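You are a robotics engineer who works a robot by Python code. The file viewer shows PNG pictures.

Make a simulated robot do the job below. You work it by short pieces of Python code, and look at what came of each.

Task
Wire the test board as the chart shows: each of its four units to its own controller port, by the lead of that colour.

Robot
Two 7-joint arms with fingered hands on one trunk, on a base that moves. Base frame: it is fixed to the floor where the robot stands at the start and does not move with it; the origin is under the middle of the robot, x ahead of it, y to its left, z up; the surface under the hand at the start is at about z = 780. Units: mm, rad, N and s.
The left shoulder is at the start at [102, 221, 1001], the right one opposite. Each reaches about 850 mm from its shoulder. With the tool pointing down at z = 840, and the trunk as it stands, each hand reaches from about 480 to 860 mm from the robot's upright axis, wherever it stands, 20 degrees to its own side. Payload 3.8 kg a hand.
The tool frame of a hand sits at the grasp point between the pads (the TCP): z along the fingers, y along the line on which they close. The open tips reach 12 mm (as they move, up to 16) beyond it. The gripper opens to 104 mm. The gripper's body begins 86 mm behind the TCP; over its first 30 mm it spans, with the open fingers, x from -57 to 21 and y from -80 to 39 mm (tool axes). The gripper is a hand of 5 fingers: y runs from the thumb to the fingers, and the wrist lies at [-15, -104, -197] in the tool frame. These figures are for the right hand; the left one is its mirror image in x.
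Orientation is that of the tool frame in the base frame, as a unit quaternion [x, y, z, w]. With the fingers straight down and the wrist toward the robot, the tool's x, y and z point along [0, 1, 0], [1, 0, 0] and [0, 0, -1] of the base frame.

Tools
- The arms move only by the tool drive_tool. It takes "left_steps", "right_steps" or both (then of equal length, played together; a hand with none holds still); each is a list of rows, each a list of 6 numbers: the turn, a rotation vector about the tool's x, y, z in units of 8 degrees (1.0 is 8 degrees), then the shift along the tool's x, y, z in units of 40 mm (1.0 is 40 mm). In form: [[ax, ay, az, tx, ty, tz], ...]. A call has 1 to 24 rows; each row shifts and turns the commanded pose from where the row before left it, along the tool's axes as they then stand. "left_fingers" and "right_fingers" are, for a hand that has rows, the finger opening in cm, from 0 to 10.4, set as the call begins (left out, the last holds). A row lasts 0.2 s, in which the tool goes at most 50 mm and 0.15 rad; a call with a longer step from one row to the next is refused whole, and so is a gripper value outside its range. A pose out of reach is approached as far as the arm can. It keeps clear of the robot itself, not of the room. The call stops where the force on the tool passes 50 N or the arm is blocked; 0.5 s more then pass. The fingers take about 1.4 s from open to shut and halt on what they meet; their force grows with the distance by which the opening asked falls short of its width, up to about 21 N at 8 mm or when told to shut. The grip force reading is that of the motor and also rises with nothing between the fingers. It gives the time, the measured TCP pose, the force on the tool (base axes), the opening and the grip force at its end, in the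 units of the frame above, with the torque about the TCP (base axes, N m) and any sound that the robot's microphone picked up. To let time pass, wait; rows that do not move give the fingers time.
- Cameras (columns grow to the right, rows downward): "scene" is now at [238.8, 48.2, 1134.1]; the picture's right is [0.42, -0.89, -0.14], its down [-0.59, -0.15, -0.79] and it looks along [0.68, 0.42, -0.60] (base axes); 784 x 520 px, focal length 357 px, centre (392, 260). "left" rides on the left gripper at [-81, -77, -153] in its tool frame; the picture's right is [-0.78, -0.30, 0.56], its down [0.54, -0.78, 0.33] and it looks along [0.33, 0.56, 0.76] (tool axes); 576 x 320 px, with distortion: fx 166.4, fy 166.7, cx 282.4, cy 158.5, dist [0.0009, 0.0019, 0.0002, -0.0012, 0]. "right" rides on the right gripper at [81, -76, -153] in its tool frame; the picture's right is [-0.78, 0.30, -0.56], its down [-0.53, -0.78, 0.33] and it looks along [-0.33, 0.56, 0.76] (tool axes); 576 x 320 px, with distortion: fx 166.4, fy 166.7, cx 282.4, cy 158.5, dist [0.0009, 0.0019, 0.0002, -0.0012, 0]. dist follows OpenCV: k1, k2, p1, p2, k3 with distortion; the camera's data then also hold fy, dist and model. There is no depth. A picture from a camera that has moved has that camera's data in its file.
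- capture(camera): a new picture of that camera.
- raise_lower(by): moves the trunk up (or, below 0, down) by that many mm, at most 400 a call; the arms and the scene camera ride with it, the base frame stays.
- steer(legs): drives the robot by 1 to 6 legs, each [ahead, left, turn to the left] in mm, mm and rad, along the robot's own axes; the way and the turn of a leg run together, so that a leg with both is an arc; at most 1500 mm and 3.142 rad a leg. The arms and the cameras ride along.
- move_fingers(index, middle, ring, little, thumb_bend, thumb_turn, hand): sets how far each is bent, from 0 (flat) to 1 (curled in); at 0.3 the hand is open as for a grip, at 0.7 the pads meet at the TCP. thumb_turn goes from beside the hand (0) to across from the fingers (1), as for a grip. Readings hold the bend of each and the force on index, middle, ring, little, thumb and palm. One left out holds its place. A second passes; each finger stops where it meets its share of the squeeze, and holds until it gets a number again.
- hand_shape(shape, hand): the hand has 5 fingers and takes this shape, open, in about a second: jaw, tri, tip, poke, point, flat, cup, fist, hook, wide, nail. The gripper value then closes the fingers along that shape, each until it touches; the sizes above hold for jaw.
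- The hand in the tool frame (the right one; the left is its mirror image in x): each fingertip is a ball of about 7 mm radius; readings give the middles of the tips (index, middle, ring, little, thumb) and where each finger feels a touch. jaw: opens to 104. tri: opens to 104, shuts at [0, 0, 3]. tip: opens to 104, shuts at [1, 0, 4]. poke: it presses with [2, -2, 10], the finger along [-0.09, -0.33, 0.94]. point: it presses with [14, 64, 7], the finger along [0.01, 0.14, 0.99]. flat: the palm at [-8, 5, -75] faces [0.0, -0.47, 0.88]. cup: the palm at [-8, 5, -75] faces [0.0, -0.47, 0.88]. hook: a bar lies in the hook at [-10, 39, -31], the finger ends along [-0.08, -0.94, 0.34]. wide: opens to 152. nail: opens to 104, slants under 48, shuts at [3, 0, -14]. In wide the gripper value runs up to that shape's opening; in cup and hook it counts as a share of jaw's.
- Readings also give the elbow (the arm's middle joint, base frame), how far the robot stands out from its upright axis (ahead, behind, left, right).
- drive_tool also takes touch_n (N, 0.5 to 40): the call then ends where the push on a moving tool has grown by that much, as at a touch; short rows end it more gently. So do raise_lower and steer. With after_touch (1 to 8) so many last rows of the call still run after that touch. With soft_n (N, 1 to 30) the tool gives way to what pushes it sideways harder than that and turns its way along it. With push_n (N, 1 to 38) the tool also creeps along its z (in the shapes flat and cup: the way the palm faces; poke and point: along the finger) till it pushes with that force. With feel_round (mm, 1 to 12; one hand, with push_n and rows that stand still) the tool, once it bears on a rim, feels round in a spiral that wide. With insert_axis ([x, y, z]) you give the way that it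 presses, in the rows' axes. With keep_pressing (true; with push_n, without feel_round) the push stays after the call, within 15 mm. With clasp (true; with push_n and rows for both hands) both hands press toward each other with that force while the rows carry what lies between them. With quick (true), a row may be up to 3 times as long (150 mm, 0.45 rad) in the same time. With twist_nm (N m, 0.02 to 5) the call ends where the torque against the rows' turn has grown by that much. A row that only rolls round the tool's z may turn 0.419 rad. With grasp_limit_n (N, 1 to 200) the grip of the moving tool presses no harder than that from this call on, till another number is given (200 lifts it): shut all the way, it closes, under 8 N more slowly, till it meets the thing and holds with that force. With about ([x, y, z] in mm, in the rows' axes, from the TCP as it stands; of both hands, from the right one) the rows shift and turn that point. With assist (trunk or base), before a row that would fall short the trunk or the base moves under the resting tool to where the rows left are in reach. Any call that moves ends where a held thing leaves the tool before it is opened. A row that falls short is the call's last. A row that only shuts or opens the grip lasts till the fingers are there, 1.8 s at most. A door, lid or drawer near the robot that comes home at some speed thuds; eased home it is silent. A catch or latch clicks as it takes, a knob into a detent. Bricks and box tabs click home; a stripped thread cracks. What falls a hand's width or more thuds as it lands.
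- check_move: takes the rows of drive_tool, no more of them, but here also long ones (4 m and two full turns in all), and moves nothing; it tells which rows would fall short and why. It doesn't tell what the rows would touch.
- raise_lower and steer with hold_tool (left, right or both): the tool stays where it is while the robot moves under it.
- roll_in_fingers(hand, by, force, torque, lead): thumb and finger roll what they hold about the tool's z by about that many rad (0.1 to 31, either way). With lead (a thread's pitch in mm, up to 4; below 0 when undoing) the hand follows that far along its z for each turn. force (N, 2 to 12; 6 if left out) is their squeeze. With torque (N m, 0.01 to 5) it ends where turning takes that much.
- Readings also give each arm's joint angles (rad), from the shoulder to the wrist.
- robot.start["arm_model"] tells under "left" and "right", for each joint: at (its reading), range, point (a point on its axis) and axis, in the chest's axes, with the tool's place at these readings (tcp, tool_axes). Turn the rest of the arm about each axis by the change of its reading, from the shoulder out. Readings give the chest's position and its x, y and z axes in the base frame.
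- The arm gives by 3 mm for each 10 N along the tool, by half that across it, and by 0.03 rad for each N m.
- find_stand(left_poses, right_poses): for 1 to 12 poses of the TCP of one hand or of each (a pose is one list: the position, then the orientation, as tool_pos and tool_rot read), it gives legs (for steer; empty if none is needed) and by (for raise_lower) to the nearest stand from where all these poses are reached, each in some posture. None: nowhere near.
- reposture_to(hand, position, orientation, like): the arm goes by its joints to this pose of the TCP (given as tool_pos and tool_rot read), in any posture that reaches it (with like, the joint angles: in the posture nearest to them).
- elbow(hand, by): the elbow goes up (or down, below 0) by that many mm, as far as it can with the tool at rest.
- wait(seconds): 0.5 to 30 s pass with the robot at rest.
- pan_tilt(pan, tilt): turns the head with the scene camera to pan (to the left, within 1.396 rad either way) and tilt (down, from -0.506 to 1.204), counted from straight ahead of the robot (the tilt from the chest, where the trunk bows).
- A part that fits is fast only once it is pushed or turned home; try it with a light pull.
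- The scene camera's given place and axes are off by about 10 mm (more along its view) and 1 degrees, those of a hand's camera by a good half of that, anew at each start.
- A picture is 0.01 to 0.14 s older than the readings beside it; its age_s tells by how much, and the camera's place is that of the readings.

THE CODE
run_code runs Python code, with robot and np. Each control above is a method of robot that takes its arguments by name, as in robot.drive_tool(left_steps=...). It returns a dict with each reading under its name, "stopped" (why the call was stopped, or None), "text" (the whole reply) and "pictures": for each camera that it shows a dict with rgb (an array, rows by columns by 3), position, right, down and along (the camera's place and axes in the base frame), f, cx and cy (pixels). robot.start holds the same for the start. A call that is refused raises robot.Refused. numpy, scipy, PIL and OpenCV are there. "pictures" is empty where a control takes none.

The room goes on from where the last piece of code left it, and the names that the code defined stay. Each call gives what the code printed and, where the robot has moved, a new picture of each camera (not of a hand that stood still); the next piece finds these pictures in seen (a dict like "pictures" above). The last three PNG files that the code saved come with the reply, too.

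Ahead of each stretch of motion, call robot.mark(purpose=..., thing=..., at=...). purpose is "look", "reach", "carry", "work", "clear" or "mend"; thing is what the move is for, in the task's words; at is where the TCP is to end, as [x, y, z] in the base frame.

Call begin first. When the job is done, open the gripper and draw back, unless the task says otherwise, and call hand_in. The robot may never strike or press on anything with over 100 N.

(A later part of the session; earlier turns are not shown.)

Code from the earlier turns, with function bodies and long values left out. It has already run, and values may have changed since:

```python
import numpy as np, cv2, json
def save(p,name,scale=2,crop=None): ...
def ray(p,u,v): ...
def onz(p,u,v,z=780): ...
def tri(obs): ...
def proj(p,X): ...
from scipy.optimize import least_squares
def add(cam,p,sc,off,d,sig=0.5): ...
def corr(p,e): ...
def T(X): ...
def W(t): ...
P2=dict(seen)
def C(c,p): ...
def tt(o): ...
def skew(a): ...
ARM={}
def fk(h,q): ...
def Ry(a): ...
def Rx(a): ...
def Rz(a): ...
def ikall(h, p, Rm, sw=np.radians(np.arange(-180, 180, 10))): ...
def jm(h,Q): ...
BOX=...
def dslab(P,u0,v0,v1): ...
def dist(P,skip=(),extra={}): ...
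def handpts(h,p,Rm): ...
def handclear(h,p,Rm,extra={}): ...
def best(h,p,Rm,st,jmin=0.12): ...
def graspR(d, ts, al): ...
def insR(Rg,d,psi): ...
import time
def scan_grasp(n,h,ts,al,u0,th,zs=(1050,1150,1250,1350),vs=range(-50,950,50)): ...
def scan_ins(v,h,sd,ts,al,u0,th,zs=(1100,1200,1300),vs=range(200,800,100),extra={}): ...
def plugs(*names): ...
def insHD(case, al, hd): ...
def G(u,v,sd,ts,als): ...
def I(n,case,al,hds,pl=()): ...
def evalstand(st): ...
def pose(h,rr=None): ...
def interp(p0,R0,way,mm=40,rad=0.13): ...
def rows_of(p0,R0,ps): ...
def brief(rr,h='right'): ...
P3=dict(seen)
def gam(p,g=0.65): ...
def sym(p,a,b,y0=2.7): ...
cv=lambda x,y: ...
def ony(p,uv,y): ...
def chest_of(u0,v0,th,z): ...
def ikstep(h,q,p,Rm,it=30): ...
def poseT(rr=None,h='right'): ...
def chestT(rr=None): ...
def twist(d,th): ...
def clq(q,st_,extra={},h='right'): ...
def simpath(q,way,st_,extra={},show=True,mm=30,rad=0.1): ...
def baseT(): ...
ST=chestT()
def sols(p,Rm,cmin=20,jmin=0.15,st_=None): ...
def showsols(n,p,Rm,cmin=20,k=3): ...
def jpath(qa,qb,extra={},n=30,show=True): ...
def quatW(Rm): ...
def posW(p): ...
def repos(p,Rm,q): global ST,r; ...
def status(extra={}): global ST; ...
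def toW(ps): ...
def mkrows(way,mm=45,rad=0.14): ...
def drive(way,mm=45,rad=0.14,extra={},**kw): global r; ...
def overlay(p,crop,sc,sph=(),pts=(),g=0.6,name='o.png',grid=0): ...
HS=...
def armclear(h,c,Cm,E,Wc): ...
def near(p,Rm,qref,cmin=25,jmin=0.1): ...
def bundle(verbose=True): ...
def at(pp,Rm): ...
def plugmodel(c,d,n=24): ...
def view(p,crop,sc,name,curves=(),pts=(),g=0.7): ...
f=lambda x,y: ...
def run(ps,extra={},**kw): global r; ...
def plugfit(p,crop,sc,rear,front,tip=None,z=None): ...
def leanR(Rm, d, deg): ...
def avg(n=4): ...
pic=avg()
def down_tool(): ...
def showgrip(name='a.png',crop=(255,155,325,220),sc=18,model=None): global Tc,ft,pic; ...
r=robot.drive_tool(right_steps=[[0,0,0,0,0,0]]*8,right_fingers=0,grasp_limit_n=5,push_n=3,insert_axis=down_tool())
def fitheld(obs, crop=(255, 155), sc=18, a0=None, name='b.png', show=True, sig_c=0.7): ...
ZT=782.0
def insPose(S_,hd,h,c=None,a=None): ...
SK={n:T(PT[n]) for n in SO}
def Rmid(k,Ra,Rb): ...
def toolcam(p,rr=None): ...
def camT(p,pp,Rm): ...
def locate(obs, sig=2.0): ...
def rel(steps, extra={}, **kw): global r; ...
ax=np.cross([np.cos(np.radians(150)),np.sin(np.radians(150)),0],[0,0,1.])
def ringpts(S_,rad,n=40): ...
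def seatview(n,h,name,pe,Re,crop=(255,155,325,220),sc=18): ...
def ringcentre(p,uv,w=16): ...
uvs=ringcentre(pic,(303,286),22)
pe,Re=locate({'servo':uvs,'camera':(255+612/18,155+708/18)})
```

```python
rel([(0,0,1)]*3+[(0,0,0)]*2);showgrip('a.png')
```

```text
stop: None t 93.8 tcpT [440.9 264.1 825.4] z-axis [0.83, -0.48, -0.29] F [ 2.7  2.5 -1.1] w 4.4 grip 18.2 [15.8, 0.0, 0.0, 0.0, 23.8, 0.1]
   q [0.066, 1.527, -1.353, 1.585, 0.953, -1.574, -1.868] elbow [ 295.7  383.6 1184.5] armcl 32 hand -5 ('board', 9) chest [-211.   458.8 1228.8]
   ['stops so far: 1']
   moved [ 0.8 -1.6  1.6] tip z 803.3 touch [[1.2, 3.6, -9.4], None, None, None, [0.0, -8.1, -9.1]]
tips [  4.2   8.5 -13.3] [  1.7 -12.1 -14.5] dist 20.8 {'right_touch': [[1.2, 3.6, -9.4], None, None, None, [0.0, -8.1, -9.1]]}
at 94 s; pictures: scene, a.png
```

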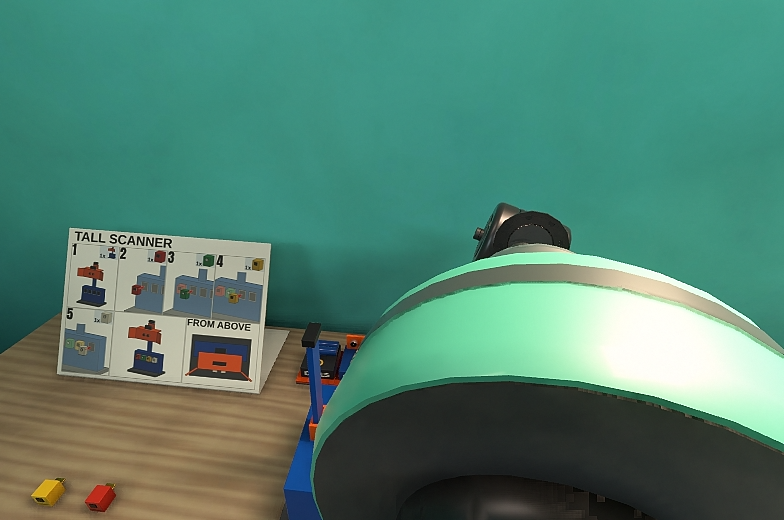

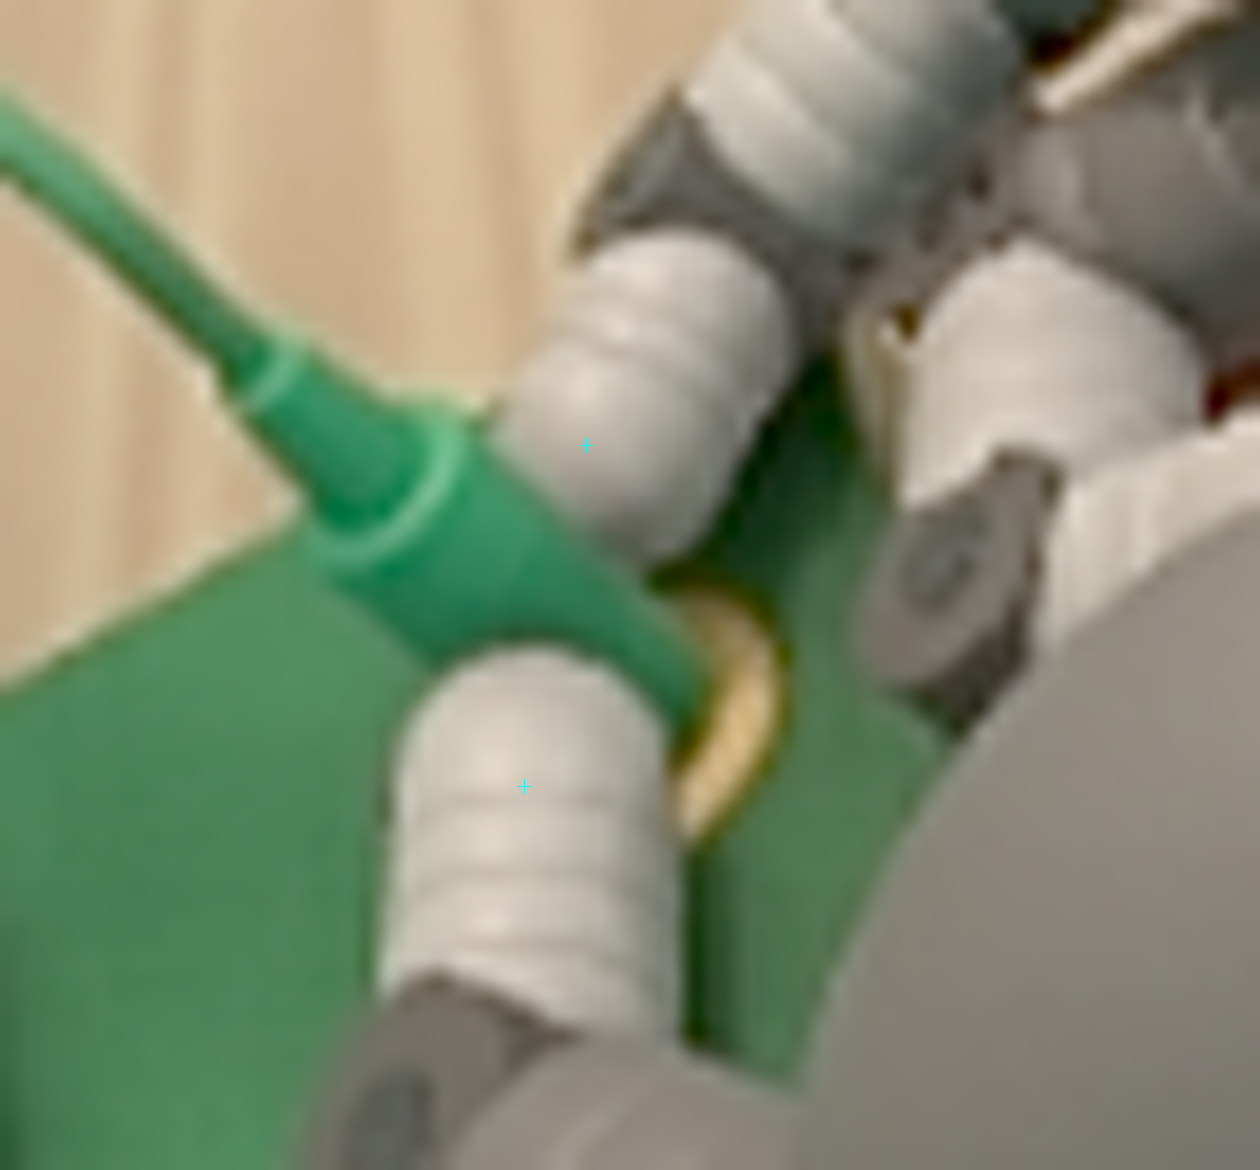

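```python
robot.mark(purpose="clear",thing="green plug in the CAMERA socket",at=posW([420,250,930]))
hh=np.array([np.cos(np.radians(150)),np.sin(np.radians(150)),0])
rel([(0,0,0)]*3+[tuple(hh*8+[0,0,3])]*3+[tuple(hh*3+[0,0,15])]*2,right_fingers=2.6,grasp_limit_n=200)
pic=avg();cam=camT(pic,*poseT());view(cam,(190,110,340,260),8,'a.png',g=0.7)
```

```text
stop: None t 97.1 tcpT [415.5 277.8 863.6] z-axis [0.83, -0.48, -0.29] F [ 0.1 -1.4  0. ] w 27.1 grip 0.1 [0.0, 0.0, 0.0, 0.1, 0.0, 0.0]
   q [0.072, 1.651, -1.335, 1.798, 0.986, -1.642, -1.803] elbow [ 299.3  385.6 1223.7] armcl 17 hand 17 ('rib2', 20) chest [-212.3  457.7 1228.6]
   ['stops so far: 1']
   moved [-25.4  13.7  38.2] tip z 841.5 touch None
at 97 s; pictures: scene, right, a.png
```

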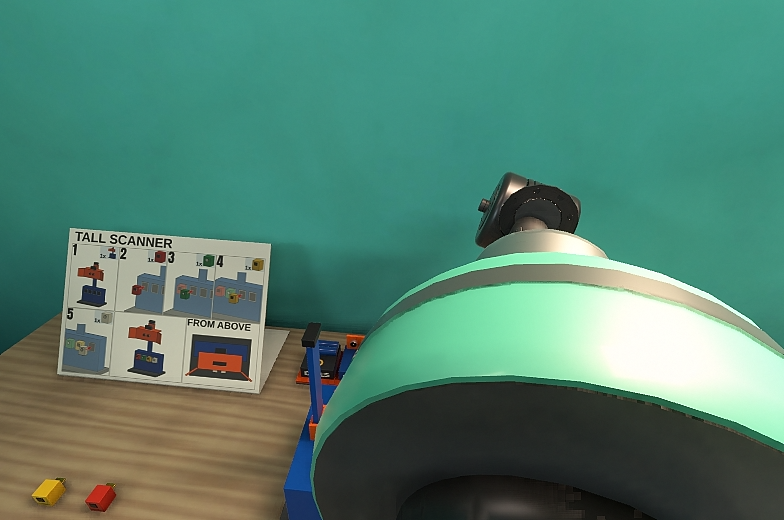

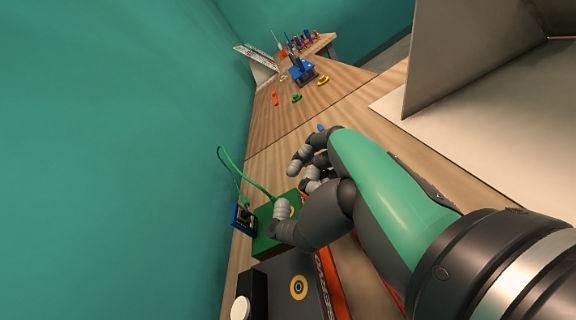

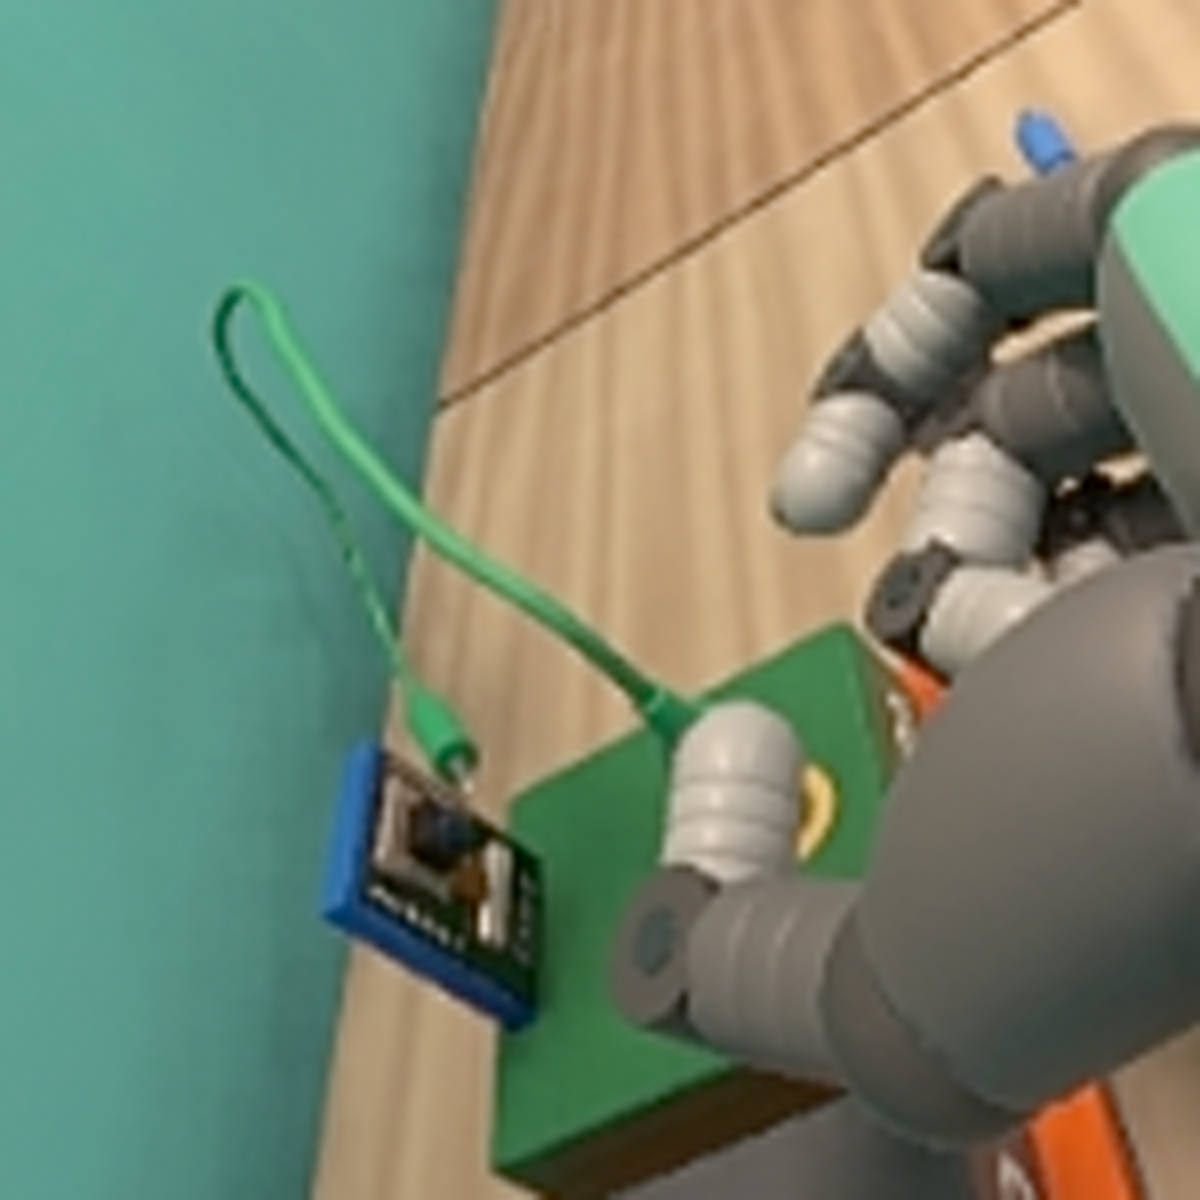

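```python
def onzT(cam,uv,z): o,d=ray(cam,*uv);return o+d*(z-o[2])/d[2]
def plugfitT(cam,crop,sc,pts,z=None):
    # pts: {axial offset: (x,y)}; plug lying flat
    z=z or ZT+6
    def f(x):
        d=np.array([np.cos(x[2]),np.sin(x[2]),0]);return np.ravel([proj(cam,np.r_[x[:2],z]+s_*d)-(np.array(crop[:2])+np.array(uv)/sc) for s_,uv in pts.items()])
    ks=sorted(pts);a,b=[onzT(cam,np.array(crop[:2])+np.array(pts[k])/sc,z) for k in(ks[0],ks[-1])]
    o=least_squares(f,np.r_[(a+b)[:2]/2,np.arctan2(*(b-a)[1::-1])]);d=np.array([np.cos(o.x[2]),np.sin(o.x[2]),0]);c=np.r_[o.x[:2],z]
    print('plug',c,'dir',d.round(3).tolist(),'res',o.fun);return c,d
cL,dL=plugfitT(cam,(190,110),8,{-22.5:(410,688),12.5:(457,757),25:(468,783)})
pn,Rn=poseT();cam91=camT(pic,np.array([441.5,263.8,822.5]),Rn)
print('apex',tri([(cam,190+240/8,110+285/8),(cam91,214,122)]),tri([(cam,190+215/8,110+335/8),(cam91,211.5,130)]))
Tc=toolcam(pic)
for n,uv in[('PIP',(304.2,145)),('PIP2',(313,134)),('DIP',(290.4,162.5)),('thumbIP',(267.5,226))]:
    o,d=ray(Tc,*uv);print(n,o+d*(4-o[0])/d[0])
S2=C('scene',P2['scene']);S3=C('scene',P3['scene'])
print('skirting foot',[T(onz(S2,*uv,0)) for uv in[(480,206),(580,213),(700,222)]],[T(onz(S3,*uv,0)) for uv in[(495,177),(600,182)]])
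save(gam(P2['scene'],0.6),'a.png',8,(465,170,625,240))
```

```text
plug [546.5 174.8 788. ] dir [-0.494, 0.87, 0.0] res [ 0.4  0.3 -0.5 -0.1  0.1 -0.1]
apex (array([501.5, 149.1, 901.6]), [3.0, 3.0]) (array([516.6, 146.2, 894.4]), [3.6, 3.6])
PIP [  4.   52.5 -23.9]
PIP2 [  4.   63.7 -35. ]
DIP [ 4.  33.9 -6.2]
thumbIP [  4.  -39.6  -5.1]
skirting foot [array([ 591.6, -199.5,   -0. ]), array([ 594.2, -656.9,    0. ]), array([  594. , -1190.1,     0. ])] [array([ 580.4, -217.4,    0. ]), array([ 588.8, -654.8,    0. ])]
at 97 s; pictures: a.png
```

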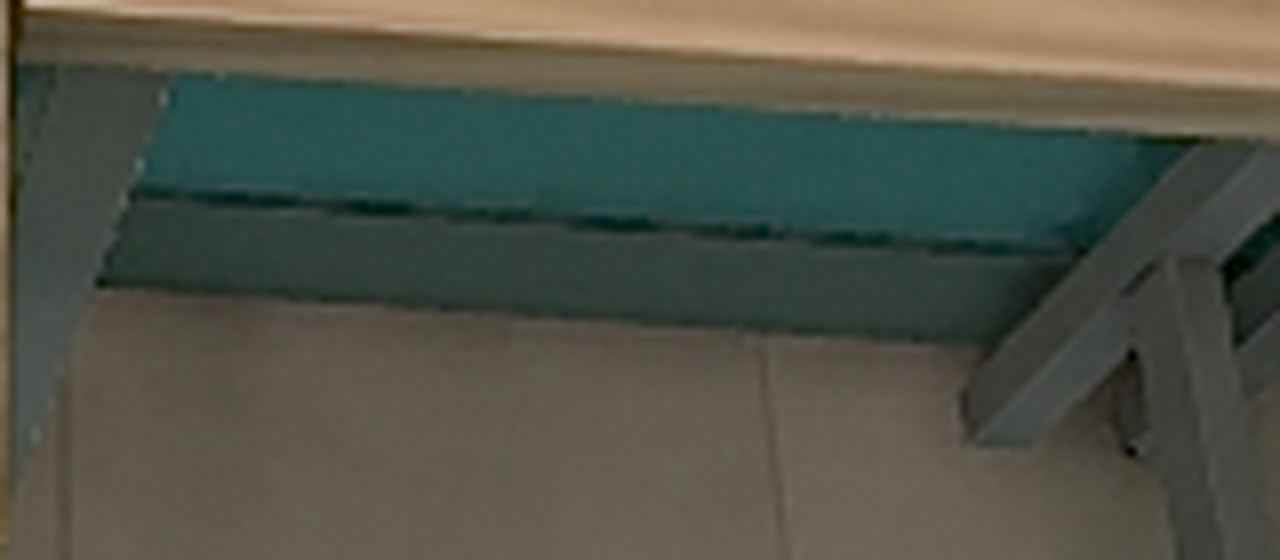

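```python
HS[0]=(4,31,-18,8);HS[1]=(5,47,-35,10);HS[3]=(3,-38,-16,8.5)
BOX['wall']=(600,700,-2000,2000,0,2500)
PO=np.array([1,0,3.])   # middle between the open tips
def atO(pp,Rm): return (np.array(pp,float)-Rm@PO,Rm)
GARCH={'arch1':(428,470,215,277,820,905),'arch2':(470,510,150,215,880,910),'arch3':(510,545,115,150,870,905)}
for yaw in(0,10,-10):
    Rg=graspR(Rz(np.radians(yaw))@[0,1,0],1,np.radians(25))
    showsols(f'drag {yaw}',*atO([522,168,790],Rg));showsols('grasp',*at([510,170,790],Rg));showsols('pre',*atO([430,110,850],Rg))
print(r['right_joint angles'])
```

```text
drag 0 46
     [2.22, 1.94, 1.96, 0.57, 1.71, 1.06, 1.81] cl 41 E [ 242.4  282.5 1144.2] 23
     [2.22, 1.94, 1.96, 0.57, -1.43, -1.06, -1.33] cl 41 E [ 242.4  282.5 1144.2] 23
grasp 42
     [2.19, 1.94, 2.06, 0.65, 1.69, 1.03, 1.73] cl 42 E [ 244.5  284.5 1146.4] 21
     [2.19, 1.94, 2.06, 0.65, -1.46, -1.03, -1.41] cl 42 E [ 244.5  284.5 1146.4] 21
pre 32
     [1.86, 1.83, 1.99, 1.01, 1.96, 1.39, 1.59] cl 67 E [ 256.6  286.5 1191.5] 16
     [1.86, 1.83, 1.99, 1.01, -1.18, -1.39, -1.55] cl 67 E [ 256.6  286.5 1191.5] 16
drag 10 0
grasp 0
pre 40
     [1.89, 1.94, 2.02, 0.79, 1.81, 1.43, 1.58] cl 68 E [ 238.9  264.2 1181.3] 20
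     [1.89, 1.94, 2.02, 0.79, -1.33, -1.43, -1.56] cl 68 E [ 238.9  264.2 1181.3] 20
drag -10 28
     [2.18, 1.8, 1.94, 0.85, 1.92, 1.0, 1.75] cl 70 E [ 265.1  307.8 1169. ] 14
     [2.18, 1.8, 1.94, 0.85, -1.22, -1.0, -1.39] cl 70 E [ 265.1  307.8 1169. ] 14
grasp 30
     [2.15, 1.81, 2.04, 0.89, 1.91, 0.97, 1.68] cl 66 E [ 263.9  306.  1167.7] 15
     [2.15, 1.81, 2.04, 0.89, -1.23, -0.97, -1.46] cl 66 E [ 263.9  306.  1167.7] 15
pre 22
     [1.94, 1.74, 1.86, 1.18, 2.11, 1.36, 1.63] cl 61 E [ 270.7  309.9 1194.8] 11
     [1.94, 1.74, 1.86, 1.18, -1.03, -1.36, -1.51] cl 61 E [ 270.7  309.9 1194.8] 11
[0.072, 1.651, -1.335, 1.798, 0.986, -1.642, -1.803]
at 97 s; pictures: none, as the robot has not moved
```

```python
def famA(p,Rm,st_,cmin=25):
    Q,cl,E=sols(p,Rm,cmin,0.08,st_);m=Q[:,2]<0
    if not m.any(): return None
    i=np.where(m)[0][(np.minimum(cl[m],70)/70+np.minimum(jm('right',Q[m]),.4)/.4).argmax()];return Q[i].round(2).tolist(),round(cl[i]),int(m.sum())
for dv in(0,-60,-120):
    st_=(ST[0]+[0,dv,0],ST[1]);print('dv',dv)
    for al in(10,25):
        for yaw in(-10,10):
            Rg=graspR(Rz(np.radians(yaw))@[0,1,0],1,np.radians(al));print('  al',al,'yaw',yaw,famA(*at([515,170,790],Rg),st_))
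    a2=np.array([np.cos(.4),0,np.sin(.4)]);c2=np.array([2.5,-2,-11])+2.5*a2
    for hd in(-150,-135):
        P_=insPose(SK['p1'],hd,-13.5,c2,a2);print('  I_p1 II',hd,handclear('right',*P_),famA(*P_,st_,10))
    for al in(.35,.52):
      a1=np.array([-np.cos(al),0,np.sin(al)]);c1=np.array([2.5,-2,-11])+2.5*a1
      for hd in(115,130,140):
        P_=insPose(SK['p1'],hd,-13.5,c1,a1);print('  I_p1 I',al,hd,handclear('right',*P_),famA(*P_,st_,10))
```

```text
dv 0
  al 10 yaw -10 ([-0.69, 1.52, -1.48, 1.1, -1.09, -0.78, -1.66], 98, 10)
  al 10 yaw 10 ([-0.7, 1.37, -1.54, 0.82, -1.28, -0.99, -1.69], 69, 17)
  al 25 yaw -10 ([-0.71, 1.34, -1.51, 0.86, -1.13, -1.01, -1.41], 59, 18)
  al 25 yaw 10 None
  I_p1 II -150 (7.116774087465274, 'board', 3) ([-0.28, 1.76, -1.29, 1.71, -1.4, -1.31, 1.88], 68, 24)
  I_p1 II -135 (7.116774087465274, 'board', 3) ([-0.75, 1.76, -0.93, 1.52, -1.61, -1.44, 2.01], 56, 20)
  I_p1 I 0.35 115 (-8.05998144761476, 'board', 14) None
  I_p1 I 0.35 130 (0.5083958082391291, 'board', 10) None
  I_p1 I 0.35 140 (1.4255123795877012, 'board', 9) ([1.16, 1.02, -2.06, 1.06, -1.77, 1.9, 1.06], 14, 2)
  I_p1 I 0.52 115 (-4.939932667961267, 'board', 10) None
  I_p1 I 0.52 130 (2.4303607805730074, 'board', 10) ([1.33, 1.01, -2.28, 0.98, 1.69, -1.8, -2.19], 19, 14)
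  I_p1 I 0.52 140 (5.203100953939003, 'board', 9) ([1.37, 1.09, -2.27, 1.18, -1.63, 1.78, 0.99], 31, 14)
dv -60
  al 10 yaw -10 ([-0.66, 1.67, -1.38, 1.3, -1.0, -0.7, -1.82], 106, 20)
  al 10 yaw 10 ([-0.26, 1.56, -1.85, 1.1, -1.24, -0.91, -1.84], 105, 10)
  al 25 yaw -10 ([-0.67, 1.52, -1.42, 1.13, -1.08, -0.95, -1.58], 87, 4)
  al 25 yaw 10 ([-0.73, 1.34, -1.37, 0.77, -1.39, -1.11, -1.52], 62, 20)
  I_p1 II -150 (7.116774087465274, 'board', 3) ([-0.71, 1.83, -0.79, 1.74, -1.27, -1.26, 1.84], 68, 26)
  I_p1 II -135 (7.116774087465274, 'board', 3) ([-0.67, 1.78, -0.83, 1.56, -1.62, -1.27, 1.99], 56, 24)
  I_p1 I 0.35 115 (-8.05998144761476, 'board', 14) None
  I_p1 I 0.35 130 (0.5083958082391291, 'board', 10) None
  I_p1 I 0.35 140 (1.4255123795877012, 'board', 9) None
  I_p1 I 0.52 115 (-4.939932667961267, 'board', 10) None
  I_p1 I 0.52 130 (2.4303607805730074, 'board', 10) ([1.18, 0.82, -2.04, 0.64, 1.59, -1.92, -2.31], 12, 2)
  I_p1 I 0.52 140 (5.203100953939003, 'board', 9) ([1.35, 0.87, -2.32, 0.92, 1.63, -1.8, -2.25], 18, 12)
dv -120
  al 10 yaw -10 ([-0.64, 1.78, -1.28, 1.44, -0.86, -0.62, -1.99], 108, 47)
  al 10 yaw 10 ([-0.7, 1.69, -1.29, 1.28, -1.19, -0.81, -1.96], 115, 26)
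  al 25 yaw -10 ([-0.65, 1.65, -1.32, 1.32, -1.01, -0.87, -1.72], 95, 10)
  al 25 yaw 10 ([-0.2, 1.52, -1.84, 1.05, -1.31, -1.05, -1.66], 97, 8)
  I_p1 II -150 (7.116774087465274, 'board', 3) ([-0.63, 1.79, -0.66, 1.73, -1.25, -1.07, 1.76], 68, 22)
  I_p1 II -135 (7.116774087465274, 'board', 3) ([-0.71, 1.78, -0.63, 1.57, -1.61, -1.1, 1.98], 56, 20)
  I_p1 I 0.35 115 (-8.05998144761476, 'board', 14) None
  I_p1 I 0.35 130 (0.5083958082391291, 'board', 10) None
  I_p1 I 0.35 140 (1.4255123795877012, 'board', 9) None
  I_p1 I 0.52 115 (-4.939932667961267, 'board', 10) None
  I_p1 I 0.52 130 (2.4303607805730074, 'board', 10) None
  I_p1 I 0.52 140 (5.203100953939003, 'board', 9) None
at 97 s; pictures: none, as the robot has not moved
```

```python
Rg=graspR(Rz(np.radians(-10))@[0,1,0],1,np.radians(25))
pn,Rn=poseT();qnow=np.array(r['right_joint angles'])
Rup=insHD(1,65,165)
pre=atO([435,105,860],Rg);drag0=atO([525,172,812],Rg)
for way in([(np.array([405,265,930.]),Rmid(.6,Rn,Rup)),(np.array([420,170,950.]),Rmid(.45,Rup,Rg)),pre,drag0,atO([525,172,790],Rg),atO([480,176,790],Rg),at([515,170,790],Rg)],):
    simpath(qnow,way,ST,GARCH)
```

```text
-> [405. 265. 930.] q [0.1, 2.22, -1.45, 2.19, 1.1, -1.08, -2.28] elbow [ 254.3  384.9 1380.6] arm 9 (end 38) hand 9 ('rib2', 20) err 0.0
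   -> [420. 170. 950.] q [0.37, 2.45, -2.15, 2.06, -0.29, -0.44, -2.23] elbow [ 193.6  321.6 1421.1] arm 38 (end 63) hand 38 ('chart', 20) err 0.0
   -> [434.6 102.9 862.3] q [1.38, 2.54, -2.54, 1.14, -2.65, -0.61, -1.19] elbow [ 133.8  179.8 1260.4] arm 38 (end 60) hand 22 ('arch3', 1) err 15.9
   -> [524.6 169.9 814.3] q [1.65, 2.39, -2.54, 0.98, -2.83, -0.47, -1.04] elbow [ 171.8  200.  1198.6] arm 48 (end 55) hand -22 ('arch3', 13) err 3.4
   -> [524.6 169.9 792.3] q [1.71, 2.42, -2.54, 1.0, -2.83, -0.42, -1.11] elbow [ 164.2  196.7 1187.5] arm 40 (end 40) hand -22 ('arch3', 13) err 14.9
   -> [479.6 173.9 792.3] q [1.67, 2.51, -2.52, 1.12, -2.83, -0.41, -1.16] elbow [ 141.   182.8 1195.3] arm 21 (end 21) hand -12 ('arch3', 2) err 5.2
   -> [516.5 174.1 775.4] q [1.75, 2.46, -2.54, 1.03, -2.83, -0.38, -1.16] elbow [ 155.4  193.1 1178.4] arm 25 (end 25) hand -12 ('arch3', 13) err 18.9
at 97 s; pictures: none, as the robot has not moved
```

```python
rng_=np.random.default_rng(0)
def pathcl(qa,qb,extra={},n=None,stop=-1e9):
    qa=np.array(qa);qb=np.array(qb);n=n or max(6,int(np.abs(qb-qa).max()/0.09));c,Cm=ST
    t=np.linspace(0,1,9)[:,None];PA=[];PH=[];ps=[];rad=np.r_[[80,65,60,58,55,55,55,58,65],[65,55,40,36,35,35,35,38,48]];Sh=c+Cm@np.array([39.7,-221.1,0])
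    for k in np.linspace(0,1,n):
        pp,Rr_,pts,_=fk('right',qa+(qb-qa)*k);E=c+Cm@pts[3];Wc=c+Cm@pts[5];pp=c+Cm@pp
        PA.append(np.vstack([Sh+(E-Sh)*t,E+(Wc-E)*t,handpts('right',pp,Cm@Rr_)[0]]));ps.append(pp)
    PA=np.array(PA);ps=np.array(ps);D=np.min(list(dist(PA,extra=extra).values()),0)-np.r_[rad,HS[:,3]]
    d=ps[-1]-ps[0];tt_=np.clip((ps-ps[0])@d/(d@d+1e-9),0,1);dev=np.linalg.norm(ps-ps[0]-tt_[:,None]*d,axis=1).max()
    sink=min(ps[0,2],ps[-1,2])-ps[:,2].min()
    return D.min(1),dev,sink,np.linalg.norm(np.diff(ps,axis=0),axis=1).sum(),ps
def segscore(qa,qb,extra,want=40):
    D,dev,sink,L_,ps=pathcl(qa,qb,extra);need=np.minimum(want,np.minimum(D[0]+np.arange(len(D))*4,D[-1]+np.arange(len(D))[::-1]*4))
    pen=np.maximum(0,need-D).max()*30+max(0,dev-160)*10+max(0,sink-35)*10
    return pen+L_+150*np.linalg.norm(np.array(qb)-qa),D.min(),dev,sink,L_
def plan(qa,Qb,extra={},want=40,iters=250,force_via=False):
    qa=np.array(qa);Qb=np.atleast_2d(Qb);out=sorted([(segscore(qa,q,extra,want),i) for i,q in enumerate(Qb)])
    for sc_,i in out[:2]: print('  direct',Qb[i].round(2).tolist(),np.round(sc_))
    best_=(out[0][0][0],None,Qb[out[0][1]]);rg=ARM['right']['rng']
    if force_via: best_=(1e9,None,None)
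    cand=list(dict.fromkeys([o[1] for o in out[:2]]+list(np.linalg.norm(Qb-qa,axis=1).argsort()[:2])))
    for i in cand:
        qb=Qb[i];v=(qa+qb)/2;f=lambda v:segscore(qa,v,extra,want)[0]+segscore(v,qb,extra,want)[0]+120;fv=f(v);sg=0.3
        for it in range(iters//len(cand)):
            w=np.clip(v+rng_.normal(0,sg,7)*(rng_.random(7)<0.6),rg[:,0]+.1,rg[:,1]-.1);fw=f(w)
            if fw<fv: v,fv=w,fw
            sg=max(0.07,sg*0.985)
        if fv<best_[0]: best_=(fv,v,qb)
    if best_[1] is not None: print('  via',best_[1].round(2).tolist(),'->',best_[2].round(2).tolist(),np.round(segscore(qa,best_[1],extra,want)),np.round(segscore(best_[1],best_[2],extra,want)))
    return best_[1],best_[2]
def fkT(q): c,Cm=ST;pp,Rr_,_,_=fk('right',q);return c+Cm@pp,Cm@Rr_
pre=atO([440,110,865],Rg)
Q,cl,E=sols(*pre,45,0.15);m=(Q[:,2]<-0.8)&(Q[:,2]>-2.2);print(len(Q),m.sum())
for q in Q[m][::4]:
    print(q.round(2).tolist());simpath(q,[drag0,atO([525,172,790],Rg),atO([480,176,790],Rg),at([515,170,790],Rg)],ST)
```

```text
18 4
[-0.51, 1.41, -2.15, 1.18, -0.87, -1.45, -1.41]
   -> [524.6 169.9 814.3] q [-0.35, 1.41, -2.07, 0.94, -0.99, -1.12, -1.34] elbow [ 278.9  337.9 1166.9] arm 77 (end 77) hand 21 ('wall', 1) err 0.0
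   -> [524.6 169.9 792.3] q [-0.36, 1.34, -2.06, 0.86, -0.97, -1.09, -1.33] elbow [ 271.2  331.  1148.6] arm 58 (end 58) hand 17 ('table', 3) err 0.0
   -> [479.6 173.9 792.3] q [-0.32, 1.43, -2.04, 1.12, -0.96, -1.17, -1.51] elbow [ 281.2  342.1 1169.7] arm 65 (end 65) hand 17 ('table', 3) err 0.0
   -> [516.5 174.1 775.4] q [-0.34, 1.32, -2.05, 0.86, -0.96, -1.08, -1.37] elbow [ 268.8  330.6 1141.4] arm 50 (end 50) hand -0 ('table', 3) err 0.0
at 97 s; pictures: none, as the robot has not moved
```

```python
Qb=Q[m];print(Qb.round(2).tolist())
t0=time.time()
q1=simpath(qnow,[(np.array([450,250,965.]),Rmid(.55,Rn,insHD(1,65,160)))],ST,GARCH)
v,qb=plan(q1,Qb,GARCH,iters=500);print(time.time()-t0)
if v is not None:
    print(fkT(v)[0],fkT(v)[1][:,2].round(2));print(pathcl(q1,v,GARCH)[4][::2].round(0).tolist(),pathcl(v,qb,GARCH)[4][::2].round(0).tolist())
```

```text
[[-0.51, 1.41, -2.15, 1.18, -0.87, -1.45, -1.41], [-0.76, 1.43, -1.85, 1.18, -0.93, -1.42, -1.43], [-0.51, 1.41, -2.15, 1.18, 2.27, 1.45, 1.73], [-0.76, 1.43, -1.85, 1.18, 2.21, 1.42, 1.71]]
   -> [450. 250. 965.] q [0.13, 2.29, -1.46, 2.06, 1.22, -1.06, -2.43] elbow [ 243.5  381.7 1395.2] arm 22 (end 95) hand 20 ('arch1', 9) err 0.0
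  direct [-0.51, 1.41, -2.15, 1.18, -0.87, -1.45, -1.41] [2069.   -3.  148.    0.  365.]
  direct [-0.76, 1.43, -1.85, 1.18, -0.93, -1.42, -1.43] [2253.   -8.  145.    0.  368.]
  via [-0.34, 2.0, -1.8, 2.09, -0.13, -1.2, -1.87] -> [-0.51, 1.41, -2.15, 1.18, -0.87, -1.45, -1.41] [364. -12.  38.   0. 123.] [355. -12.  44.   0. 135.]
7.552497625350952
[430.6 163.4 943.5] [ 0.6  0.1 -0.8]
[[450.0, 250.0, 965.0], [458.0, 224.0, 969.0], [465.0, 205.0, 972.0], [469.0, 192.0, 973.0], [468.0, 182.0, 970.0], [463.0, 175.0, 963.0], [450.0, 169.0, 954.0], [431.0, 163.0, 943.0]] [[431.0, 163.0, 943.0], [459.0, 141.0, 938.0], [473.0, 127.0, 926.0], [472.0, 118.0, 907.0], [455.0, 111.0, 881.0]]
at 97 s; pictures: none, as the robot has not moved
```

```python
def segscore(qa,qb,extra,want=40,ra=True,rb=True):
    D,dev,sink,L_,ps=pathcl(qa,qb,extra);need=np.full(len(D),float(want));k=np.arange(len(D))
    if ra: need=np.minimum(need,D[0]+k*4)
    if rb: need=np.minimum(need,D[-1]+k[::-1]*4)
    pen=np.maximum(0,need-D).max()*30+max(0,dev-160)*10+max(0,sink-35)*10
    return pen+L_+150*np.linalg.norm(np.array(qb)-qa),D.min(),dev,sink,L_
def plan(qa,Qb,extra={},want=40,iters=600):
    qa=np.array(qa);Qb=np.atleast_2d(Qb);out=sorted([(segscore(qa,q,extra,want),i) for i,q in enumerate(Qb)])
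    for sc_,i in out[:2]: print('  direct',Qb[i].round(2).tolist(),np.round(sc_))
    best_=(out[0][0][0],None,Qb[out[0][1]]);rg=ARM['right']['rng']
    cand=list(dict.fromkeys([o[1] for o in out[:2]]+list(np.linalg.norm(Qb-qa,axis=1).argsort()[:1])))
    for i in cand:
        qb=Qb[i];v=(qa+qb)/2;f=lambda v:segscore(qa,v,extra,want,True,False)[0]+segscore(v,qb,extra,want,False,True)[0]+150;fv=f(v);sg=0.3
        for it in range(iters//len(cand)):
            w=np.clip(v+rng_.normal(0,sg,7)*(rng_.random(7)<0.6),rg[:,0]+.1,rg[:,1]-.1);fw=f(w)
            if fw<fv: v,fv=w,fw
            sg=max(0.06,sg*0.99)
        if fv<best_[0]: best_=(fv,v,qb)
    v,qb=best_[1:]
    if v is not None:
        print('  via',v.round(2).tolist(),fkT(v)[0],'->',qb.round(2).tolist(),np.round(segscore(qa,v,extra,want,True,False)),np.round(segscore(v,qb,extra,want,False,True)))
        print('  ',pathcl(qa,v,extra)[4][::3].round(0).tolist(),pathcl(v,qb,extra)[4][::3].round(0).tolist())
    return v,qb
v,qb=plan(qnow,Qb,GARCH,iters=900)
v1,qb1=plan(q1,Qb,GARCH,iters=600)
```

```text
direct [-0.51, 1.41, -2.15, 1.18, -0.87, -1.45, -1.41] [2201.  -13.  100.    0.  270.]
  direct [-0.76, 1.43, -1.85, 1.18, -0.93, -1.42, -1.43] [2435.  -21.  105.    0.  277.]
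  via [-0.5, 1.27, -2.15, 0.98, 0.11, -1.07, -1.89] [535.6 -32.1 930.7] -> [-0.76, 1.43, -1.85, 1.18, -0.93, -1.42, -1.43] [1491.   -8.   26.    5.  344.] [378.  26.  17.   0. 186.]
   [[415.0, 277.0, 863.0], [471.0, 121.0, 871.0], [519.0, 15.0, 912.0]] [[536.0, -32.0, 931.0], [524.0, 6.0, 911.0], [498.0, 48.0, 888.0], [456.0, 93.0, 871.0]]
  direct [-0.51, 1.41, -2.15, 1.18, -0.87, -1.45, -1.41] [2069.   -3.  148.    0.  365.]
  direct [-0.76, 1.43, -1.85, 1.18, -0.93, -1.42, -1.43] [2253.   -8.  145.    0.  368.]
  via [-0.85, 1.69, -1.66, 1.38, 0.27, -0.65, -1.88] [ 519.6  -46.  1004.9] -> [-0.51, 1.41, -2.15, 1.18, -0.87, -1.45, -1.41] [598.  40.  45.   7. 324.] [487.  26.  38.   0. 244.]
   [[450.0, 250.0, 965.0], [505.0, 161.0, 958.0], [529.0, 63.0, 967.0], [520.0, -46.0, 1005.0]] [[520.0, -46.0, 1005.0], [535.0, -22.0, 989.0], [527.0, 21.0, 947.0], [485.0, 73.0, 896.0]]
at 97 s; pictures: none, as the robot has not moved
```

```python
robot.mark(purpose="reach",thing="green lead, its second plug",at=posW([546,175,790]))
R1_=Rmid(.55,Rn,insHD(1,65,160))
p0,R0_=poseT();run(interp(p0,R0_,[(np.array([422,268,920.]),Rmid(.45,Rn,R1_)),(np.array([450,250,968.]),R1_)],30,0.12),right_fingers=8.5)
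print(r['right_fingertips'])
qn=np.array(r['right_joint angles']);print(np.round(segscore(qn,v1,GARCH)))
if r['stopped'] is None and segscore(qn,v1,GARCH)[1]>25:
    repos(*fkT(v1),v1)
    pic=avg(1);picV=(pic,poseT())
    qn=np.array(r['right_joint angles']);print(np.round(segscore(qn,qb1,GARCH)))
```

```text
stop: None t 98.6 tcpT [449.  250.  969.9] z-axis [0.65, -0.32, -0.69] F [0.5 0.5 0.3] w 82.7 grip 0.1 [0.0, 0.1, 0.0, 0.0, 0.0, 0.1]
   q [0.152, 2.292, -1.464, 2.068, 1.216, -1.075, -2.443] elbow [ 240.7  380.  1397.4] armcl 96 hand 96 ('rib2', 20) chest [-212.4  458.2 1228.6]
   ['stops so far: 1']
   pinch [441.  254.9 981.8] err [-1.   0.   1.9] rot 0.002
[[-0.1, 50.3, 3.8], [-9.5, -4.8, -46.5], [-25.3, -7.0, -55.6], [-35.1, -7.6, -61.5], [0.0, -49.4, 3.3]]
[595.  41.  46.   8. 324.]
stop: None t 101.0 tcpT [ 519.6  -44.5 1003.4] z-axis [0.61, -0.39, -0.69] F [-0.6 -0.5 -0.2] w 82.7 grip 0.1 [0.0, 0.0, 0.1, 0.1, 0.1, 0.0]
   q [-0.787, 1.686, -1.716, 1.377, 0.272, -0.648, -1.894] elbow [ 299.7  378.8 1233.6] armcl 109 hand 74 ('wall', 0) chest [-212.9  459.2 1229.1]
   ['stops so far: 1']
[485.  26.  40.   0. 245.]
at 101 s; pictures: scene, right
```

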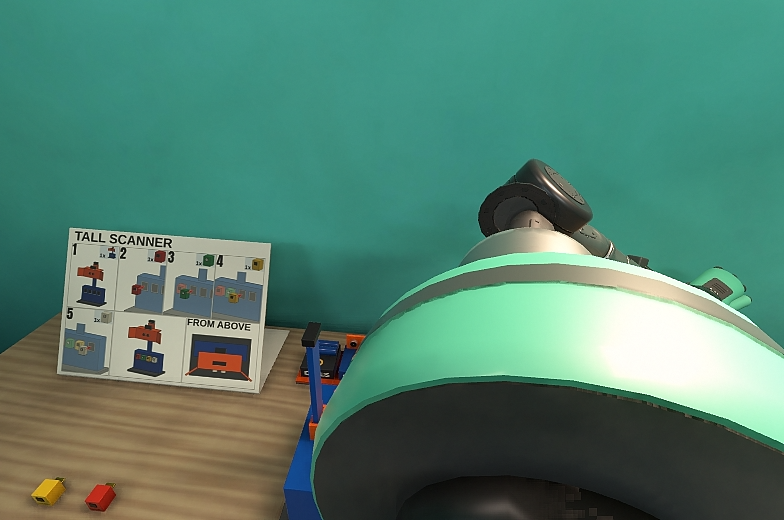

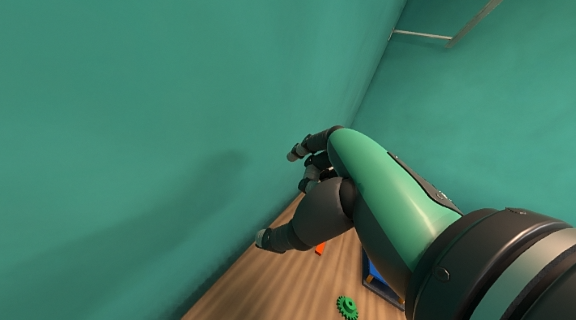

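```python
repos(*pre,qb1)
pic=avg();cam=camT(pic,*poseT());view(cam,(130,80,330,280),6,'a.png',plugmodel(cL,dL),g=0.7)
```

```text
stop: None t 103.0 tcpT [439.6 107.1 866.9] z-axis [0.08, 0.41, -0.91] F [-0.3 -1.   0.9] w 82.7 grip 0.1 [0.0, 0.0, 0.1, 0.0, 0.1, 0.0]
   q [-0.646, 1.419, -1.993, 1.178, -0.899, -1.44, -1.421] elbow [ 276.7  325.6 1177.5] armcl 70 hand 80 ('chart', 20) chest [-213.1  459.1 1226.4]
   ['stops so far: 1']
at 103 s; pictures: scene, right, a.png
```

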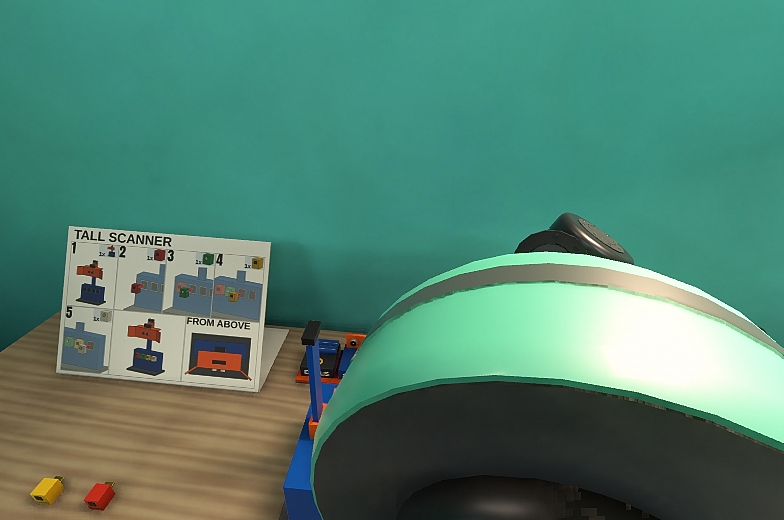

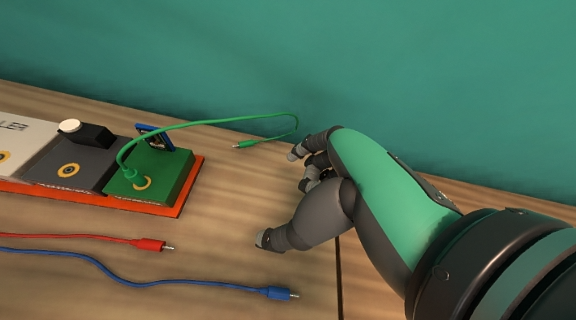

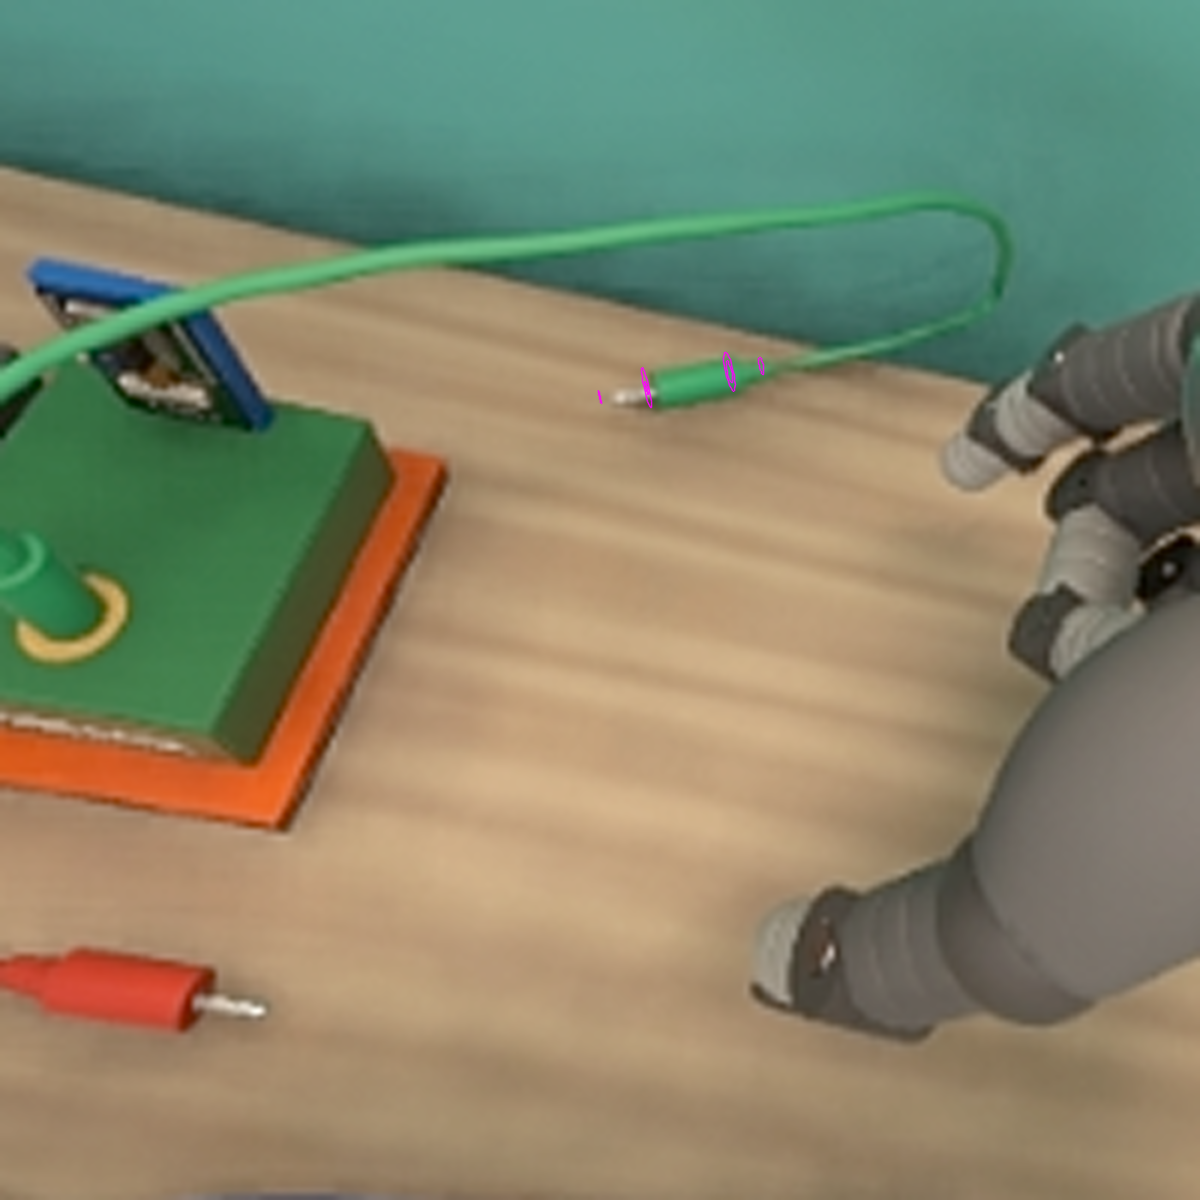

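```python
camA=camT(cam91,pn,Rn)
A_=np.array([(650,700),(560,625),(440,540),(350,440),(290,340),(245,285),(215,335),(250,410),(330,500),(370,595),(410,688)])/8+[190,110]
B_=np.vstack([[(125,165),(119,158),(122,150)],np.array([(0,380),(200,295),(400,255),(600,237),(800,215),(930,200),(990,215),(1007,255),(997,295),(960,320),(860,350),(770,367)])/6+[130,80]])
Bd=np.vstack([B_[i]+(B_[i+1]-B_[i])*k for i in range(len(B_)-1) for k in np.linspace(0,1,12)[:-1]])
for j,a in enumerate(A_):
    e=np.array([tri([(camA,*a),(cam,*b)])[1][0] for b in Bd]);idx=[i for i in range(len(e)) if e[i]<2.5 and e[i]<=e[max(0,i-4):i+5].min()]
    print(j,[tri([(camA,*a),(cam,*Bd[i])])[0].round(0).tolist() for i in idx[:3]])
cL,dL=plugfitT(cam,(130,80),6,{-12.5:(737,372),12.5:(657,390),25.5:(610,399)})
print('back edge',onzT(cam,(130+600/6,80+300/6),782))
cR,dR=plugfitT(cam,(130,80),6,{-12.5:(62,985),12.5:(197,1000),25.5:(266,1011)})
```

```text
0 [[436.0, 271.0, 856.0]]
1 [[437.0, 268.0, 873.0]]
2 [[448.0, 256.0, 888.0]]
3 [[460.0, 233.0, 899.0], [539.0, 114.0, 841.0]]
4 [[472.0, 204.0, 907.0], [538.0, 99.0, 867.0]]
5 [[500.0, 155.0, 904.0], [531.0, 105.0, 888.0]]
6 [[538.0, 120.0, 887.0]]
7 [[515.0, 166.0, 885.0], [563.0, 98.0, 857.0]]
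8 [[472.0, 232.0, 891.0], [570.0, 97.0, 819.0], [569.0, 98.0, 820.0]]
9 [[469.0, 248.0, 881.0], [471.0, 247.0, 881.0], [573.0, 116.0, 796.0]]
10 [[467.0, 261.0, 871.0], [564.0, 148.0, 784.0]]
plug [546.7 172.1 788. ] dir [-0.515, 0.857, 0.0] res [ 0.1  0.  -0.2 -0.1  0.2  0. ]
back edge [573.1 209.7 782. ]
plug [372.  240.4 788. ] dir [0.031, -1.0, 0.0] res [ 0.1 -0.   0.   0.2 -0.1 -0.2]
at 103 s; pictures: none, as the robot has not moved
```

```python
IT=np.array([0,50,3.8])
def atI(pp,Rm): return (np.array(pp,float)-Rm@IT,Rm)
way=[atI([510,135,825],Rg),atI([562,163,814],Rg),atI([569,166,806],Rg)]
way2=[atI([569,166,791.5],Rg)];way3=[atI([525,170,791.5],Rg)]
simpath(r['right_joint angles'],way+way2+way3,ST)
robot.mark(purpose="mend",thing="green lead's second plug, drawn away from the wall",at=posW(way3[0][0]))
p0,R0_=poseT();run(interp(p0,R0_,way,18))
pic=avg(2);cam=camT(pic,*poseT());view(cam,(240,110,340,200),12,'a.png',plugmodel(cL,dL),g=0.6)
```

```text
-> [460.5 142.1 828.4] q [-0.54, 1.45, -1.93, 1.16, -0.95, -1.29, -1.47] elbow [ 279.3  335.7 1177.9] arm 68 (end 68) hand 53 ('table', 3) err 0.0
   -> [512.5 170.1 817.4] q [-0.48, 1.46, -1.9, 1.02, -1.02, -1.14, -1.39] elbow [ 280.9  340.2 1176.5] arm 75 (end 85) hand 33 ('wall', 1) err 0.0
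   -> [519.5 173.1 809.4] q [-0.47, 1.43, -1.89, 0.97, -1.03, -1.11, -1.37] elbow [ 278.6  337.6 1170. ] arm 79 (end 79) hand 26 ('wall', 1) err 0.0
   -> [519.5 173.1 794.9] q [-0.47, 1.39, -1.89, 0.92, -1.02, -1.09, -1.37] elbow [ 274.   332.6 1158.8] arm 68 (end 68) hand 19 ('table', 3) err 0.0
   -> [475.5 177.1 794.9] q [-0.45, 1.46, -1.88, 1.16, -0.98, -1.17, -1.54] elbow [ 282.1  343.1 1176.9] arm 65 (end 65) hand 19 ('table', 3) err 0.0
stop: None t 105.3 tcpT [518.2 173.3 809.1] z-axis [0.07, 0.41, -0.91] F [ 0.   0.1 -0.4] w 82.7 grip 0.0 [0.0, 0.0, 0.1, 0.0, 0.0, 0.1]
   q [-0.483, 1.435, -1.881, 0.979, -1.031, -1.114, -1.375] elbow [ 279.3  335.5 1172.7] armcl 80 hand 28 ('wall', 1) chest [-213.   458.9 1226.4]
   ['stops so far: 1']
   pinch [516.7 169.3 823.7] err [-1.3  0.2 -0.3] rot 0.002
at 105 s; pictures: scene, right, a.png
```

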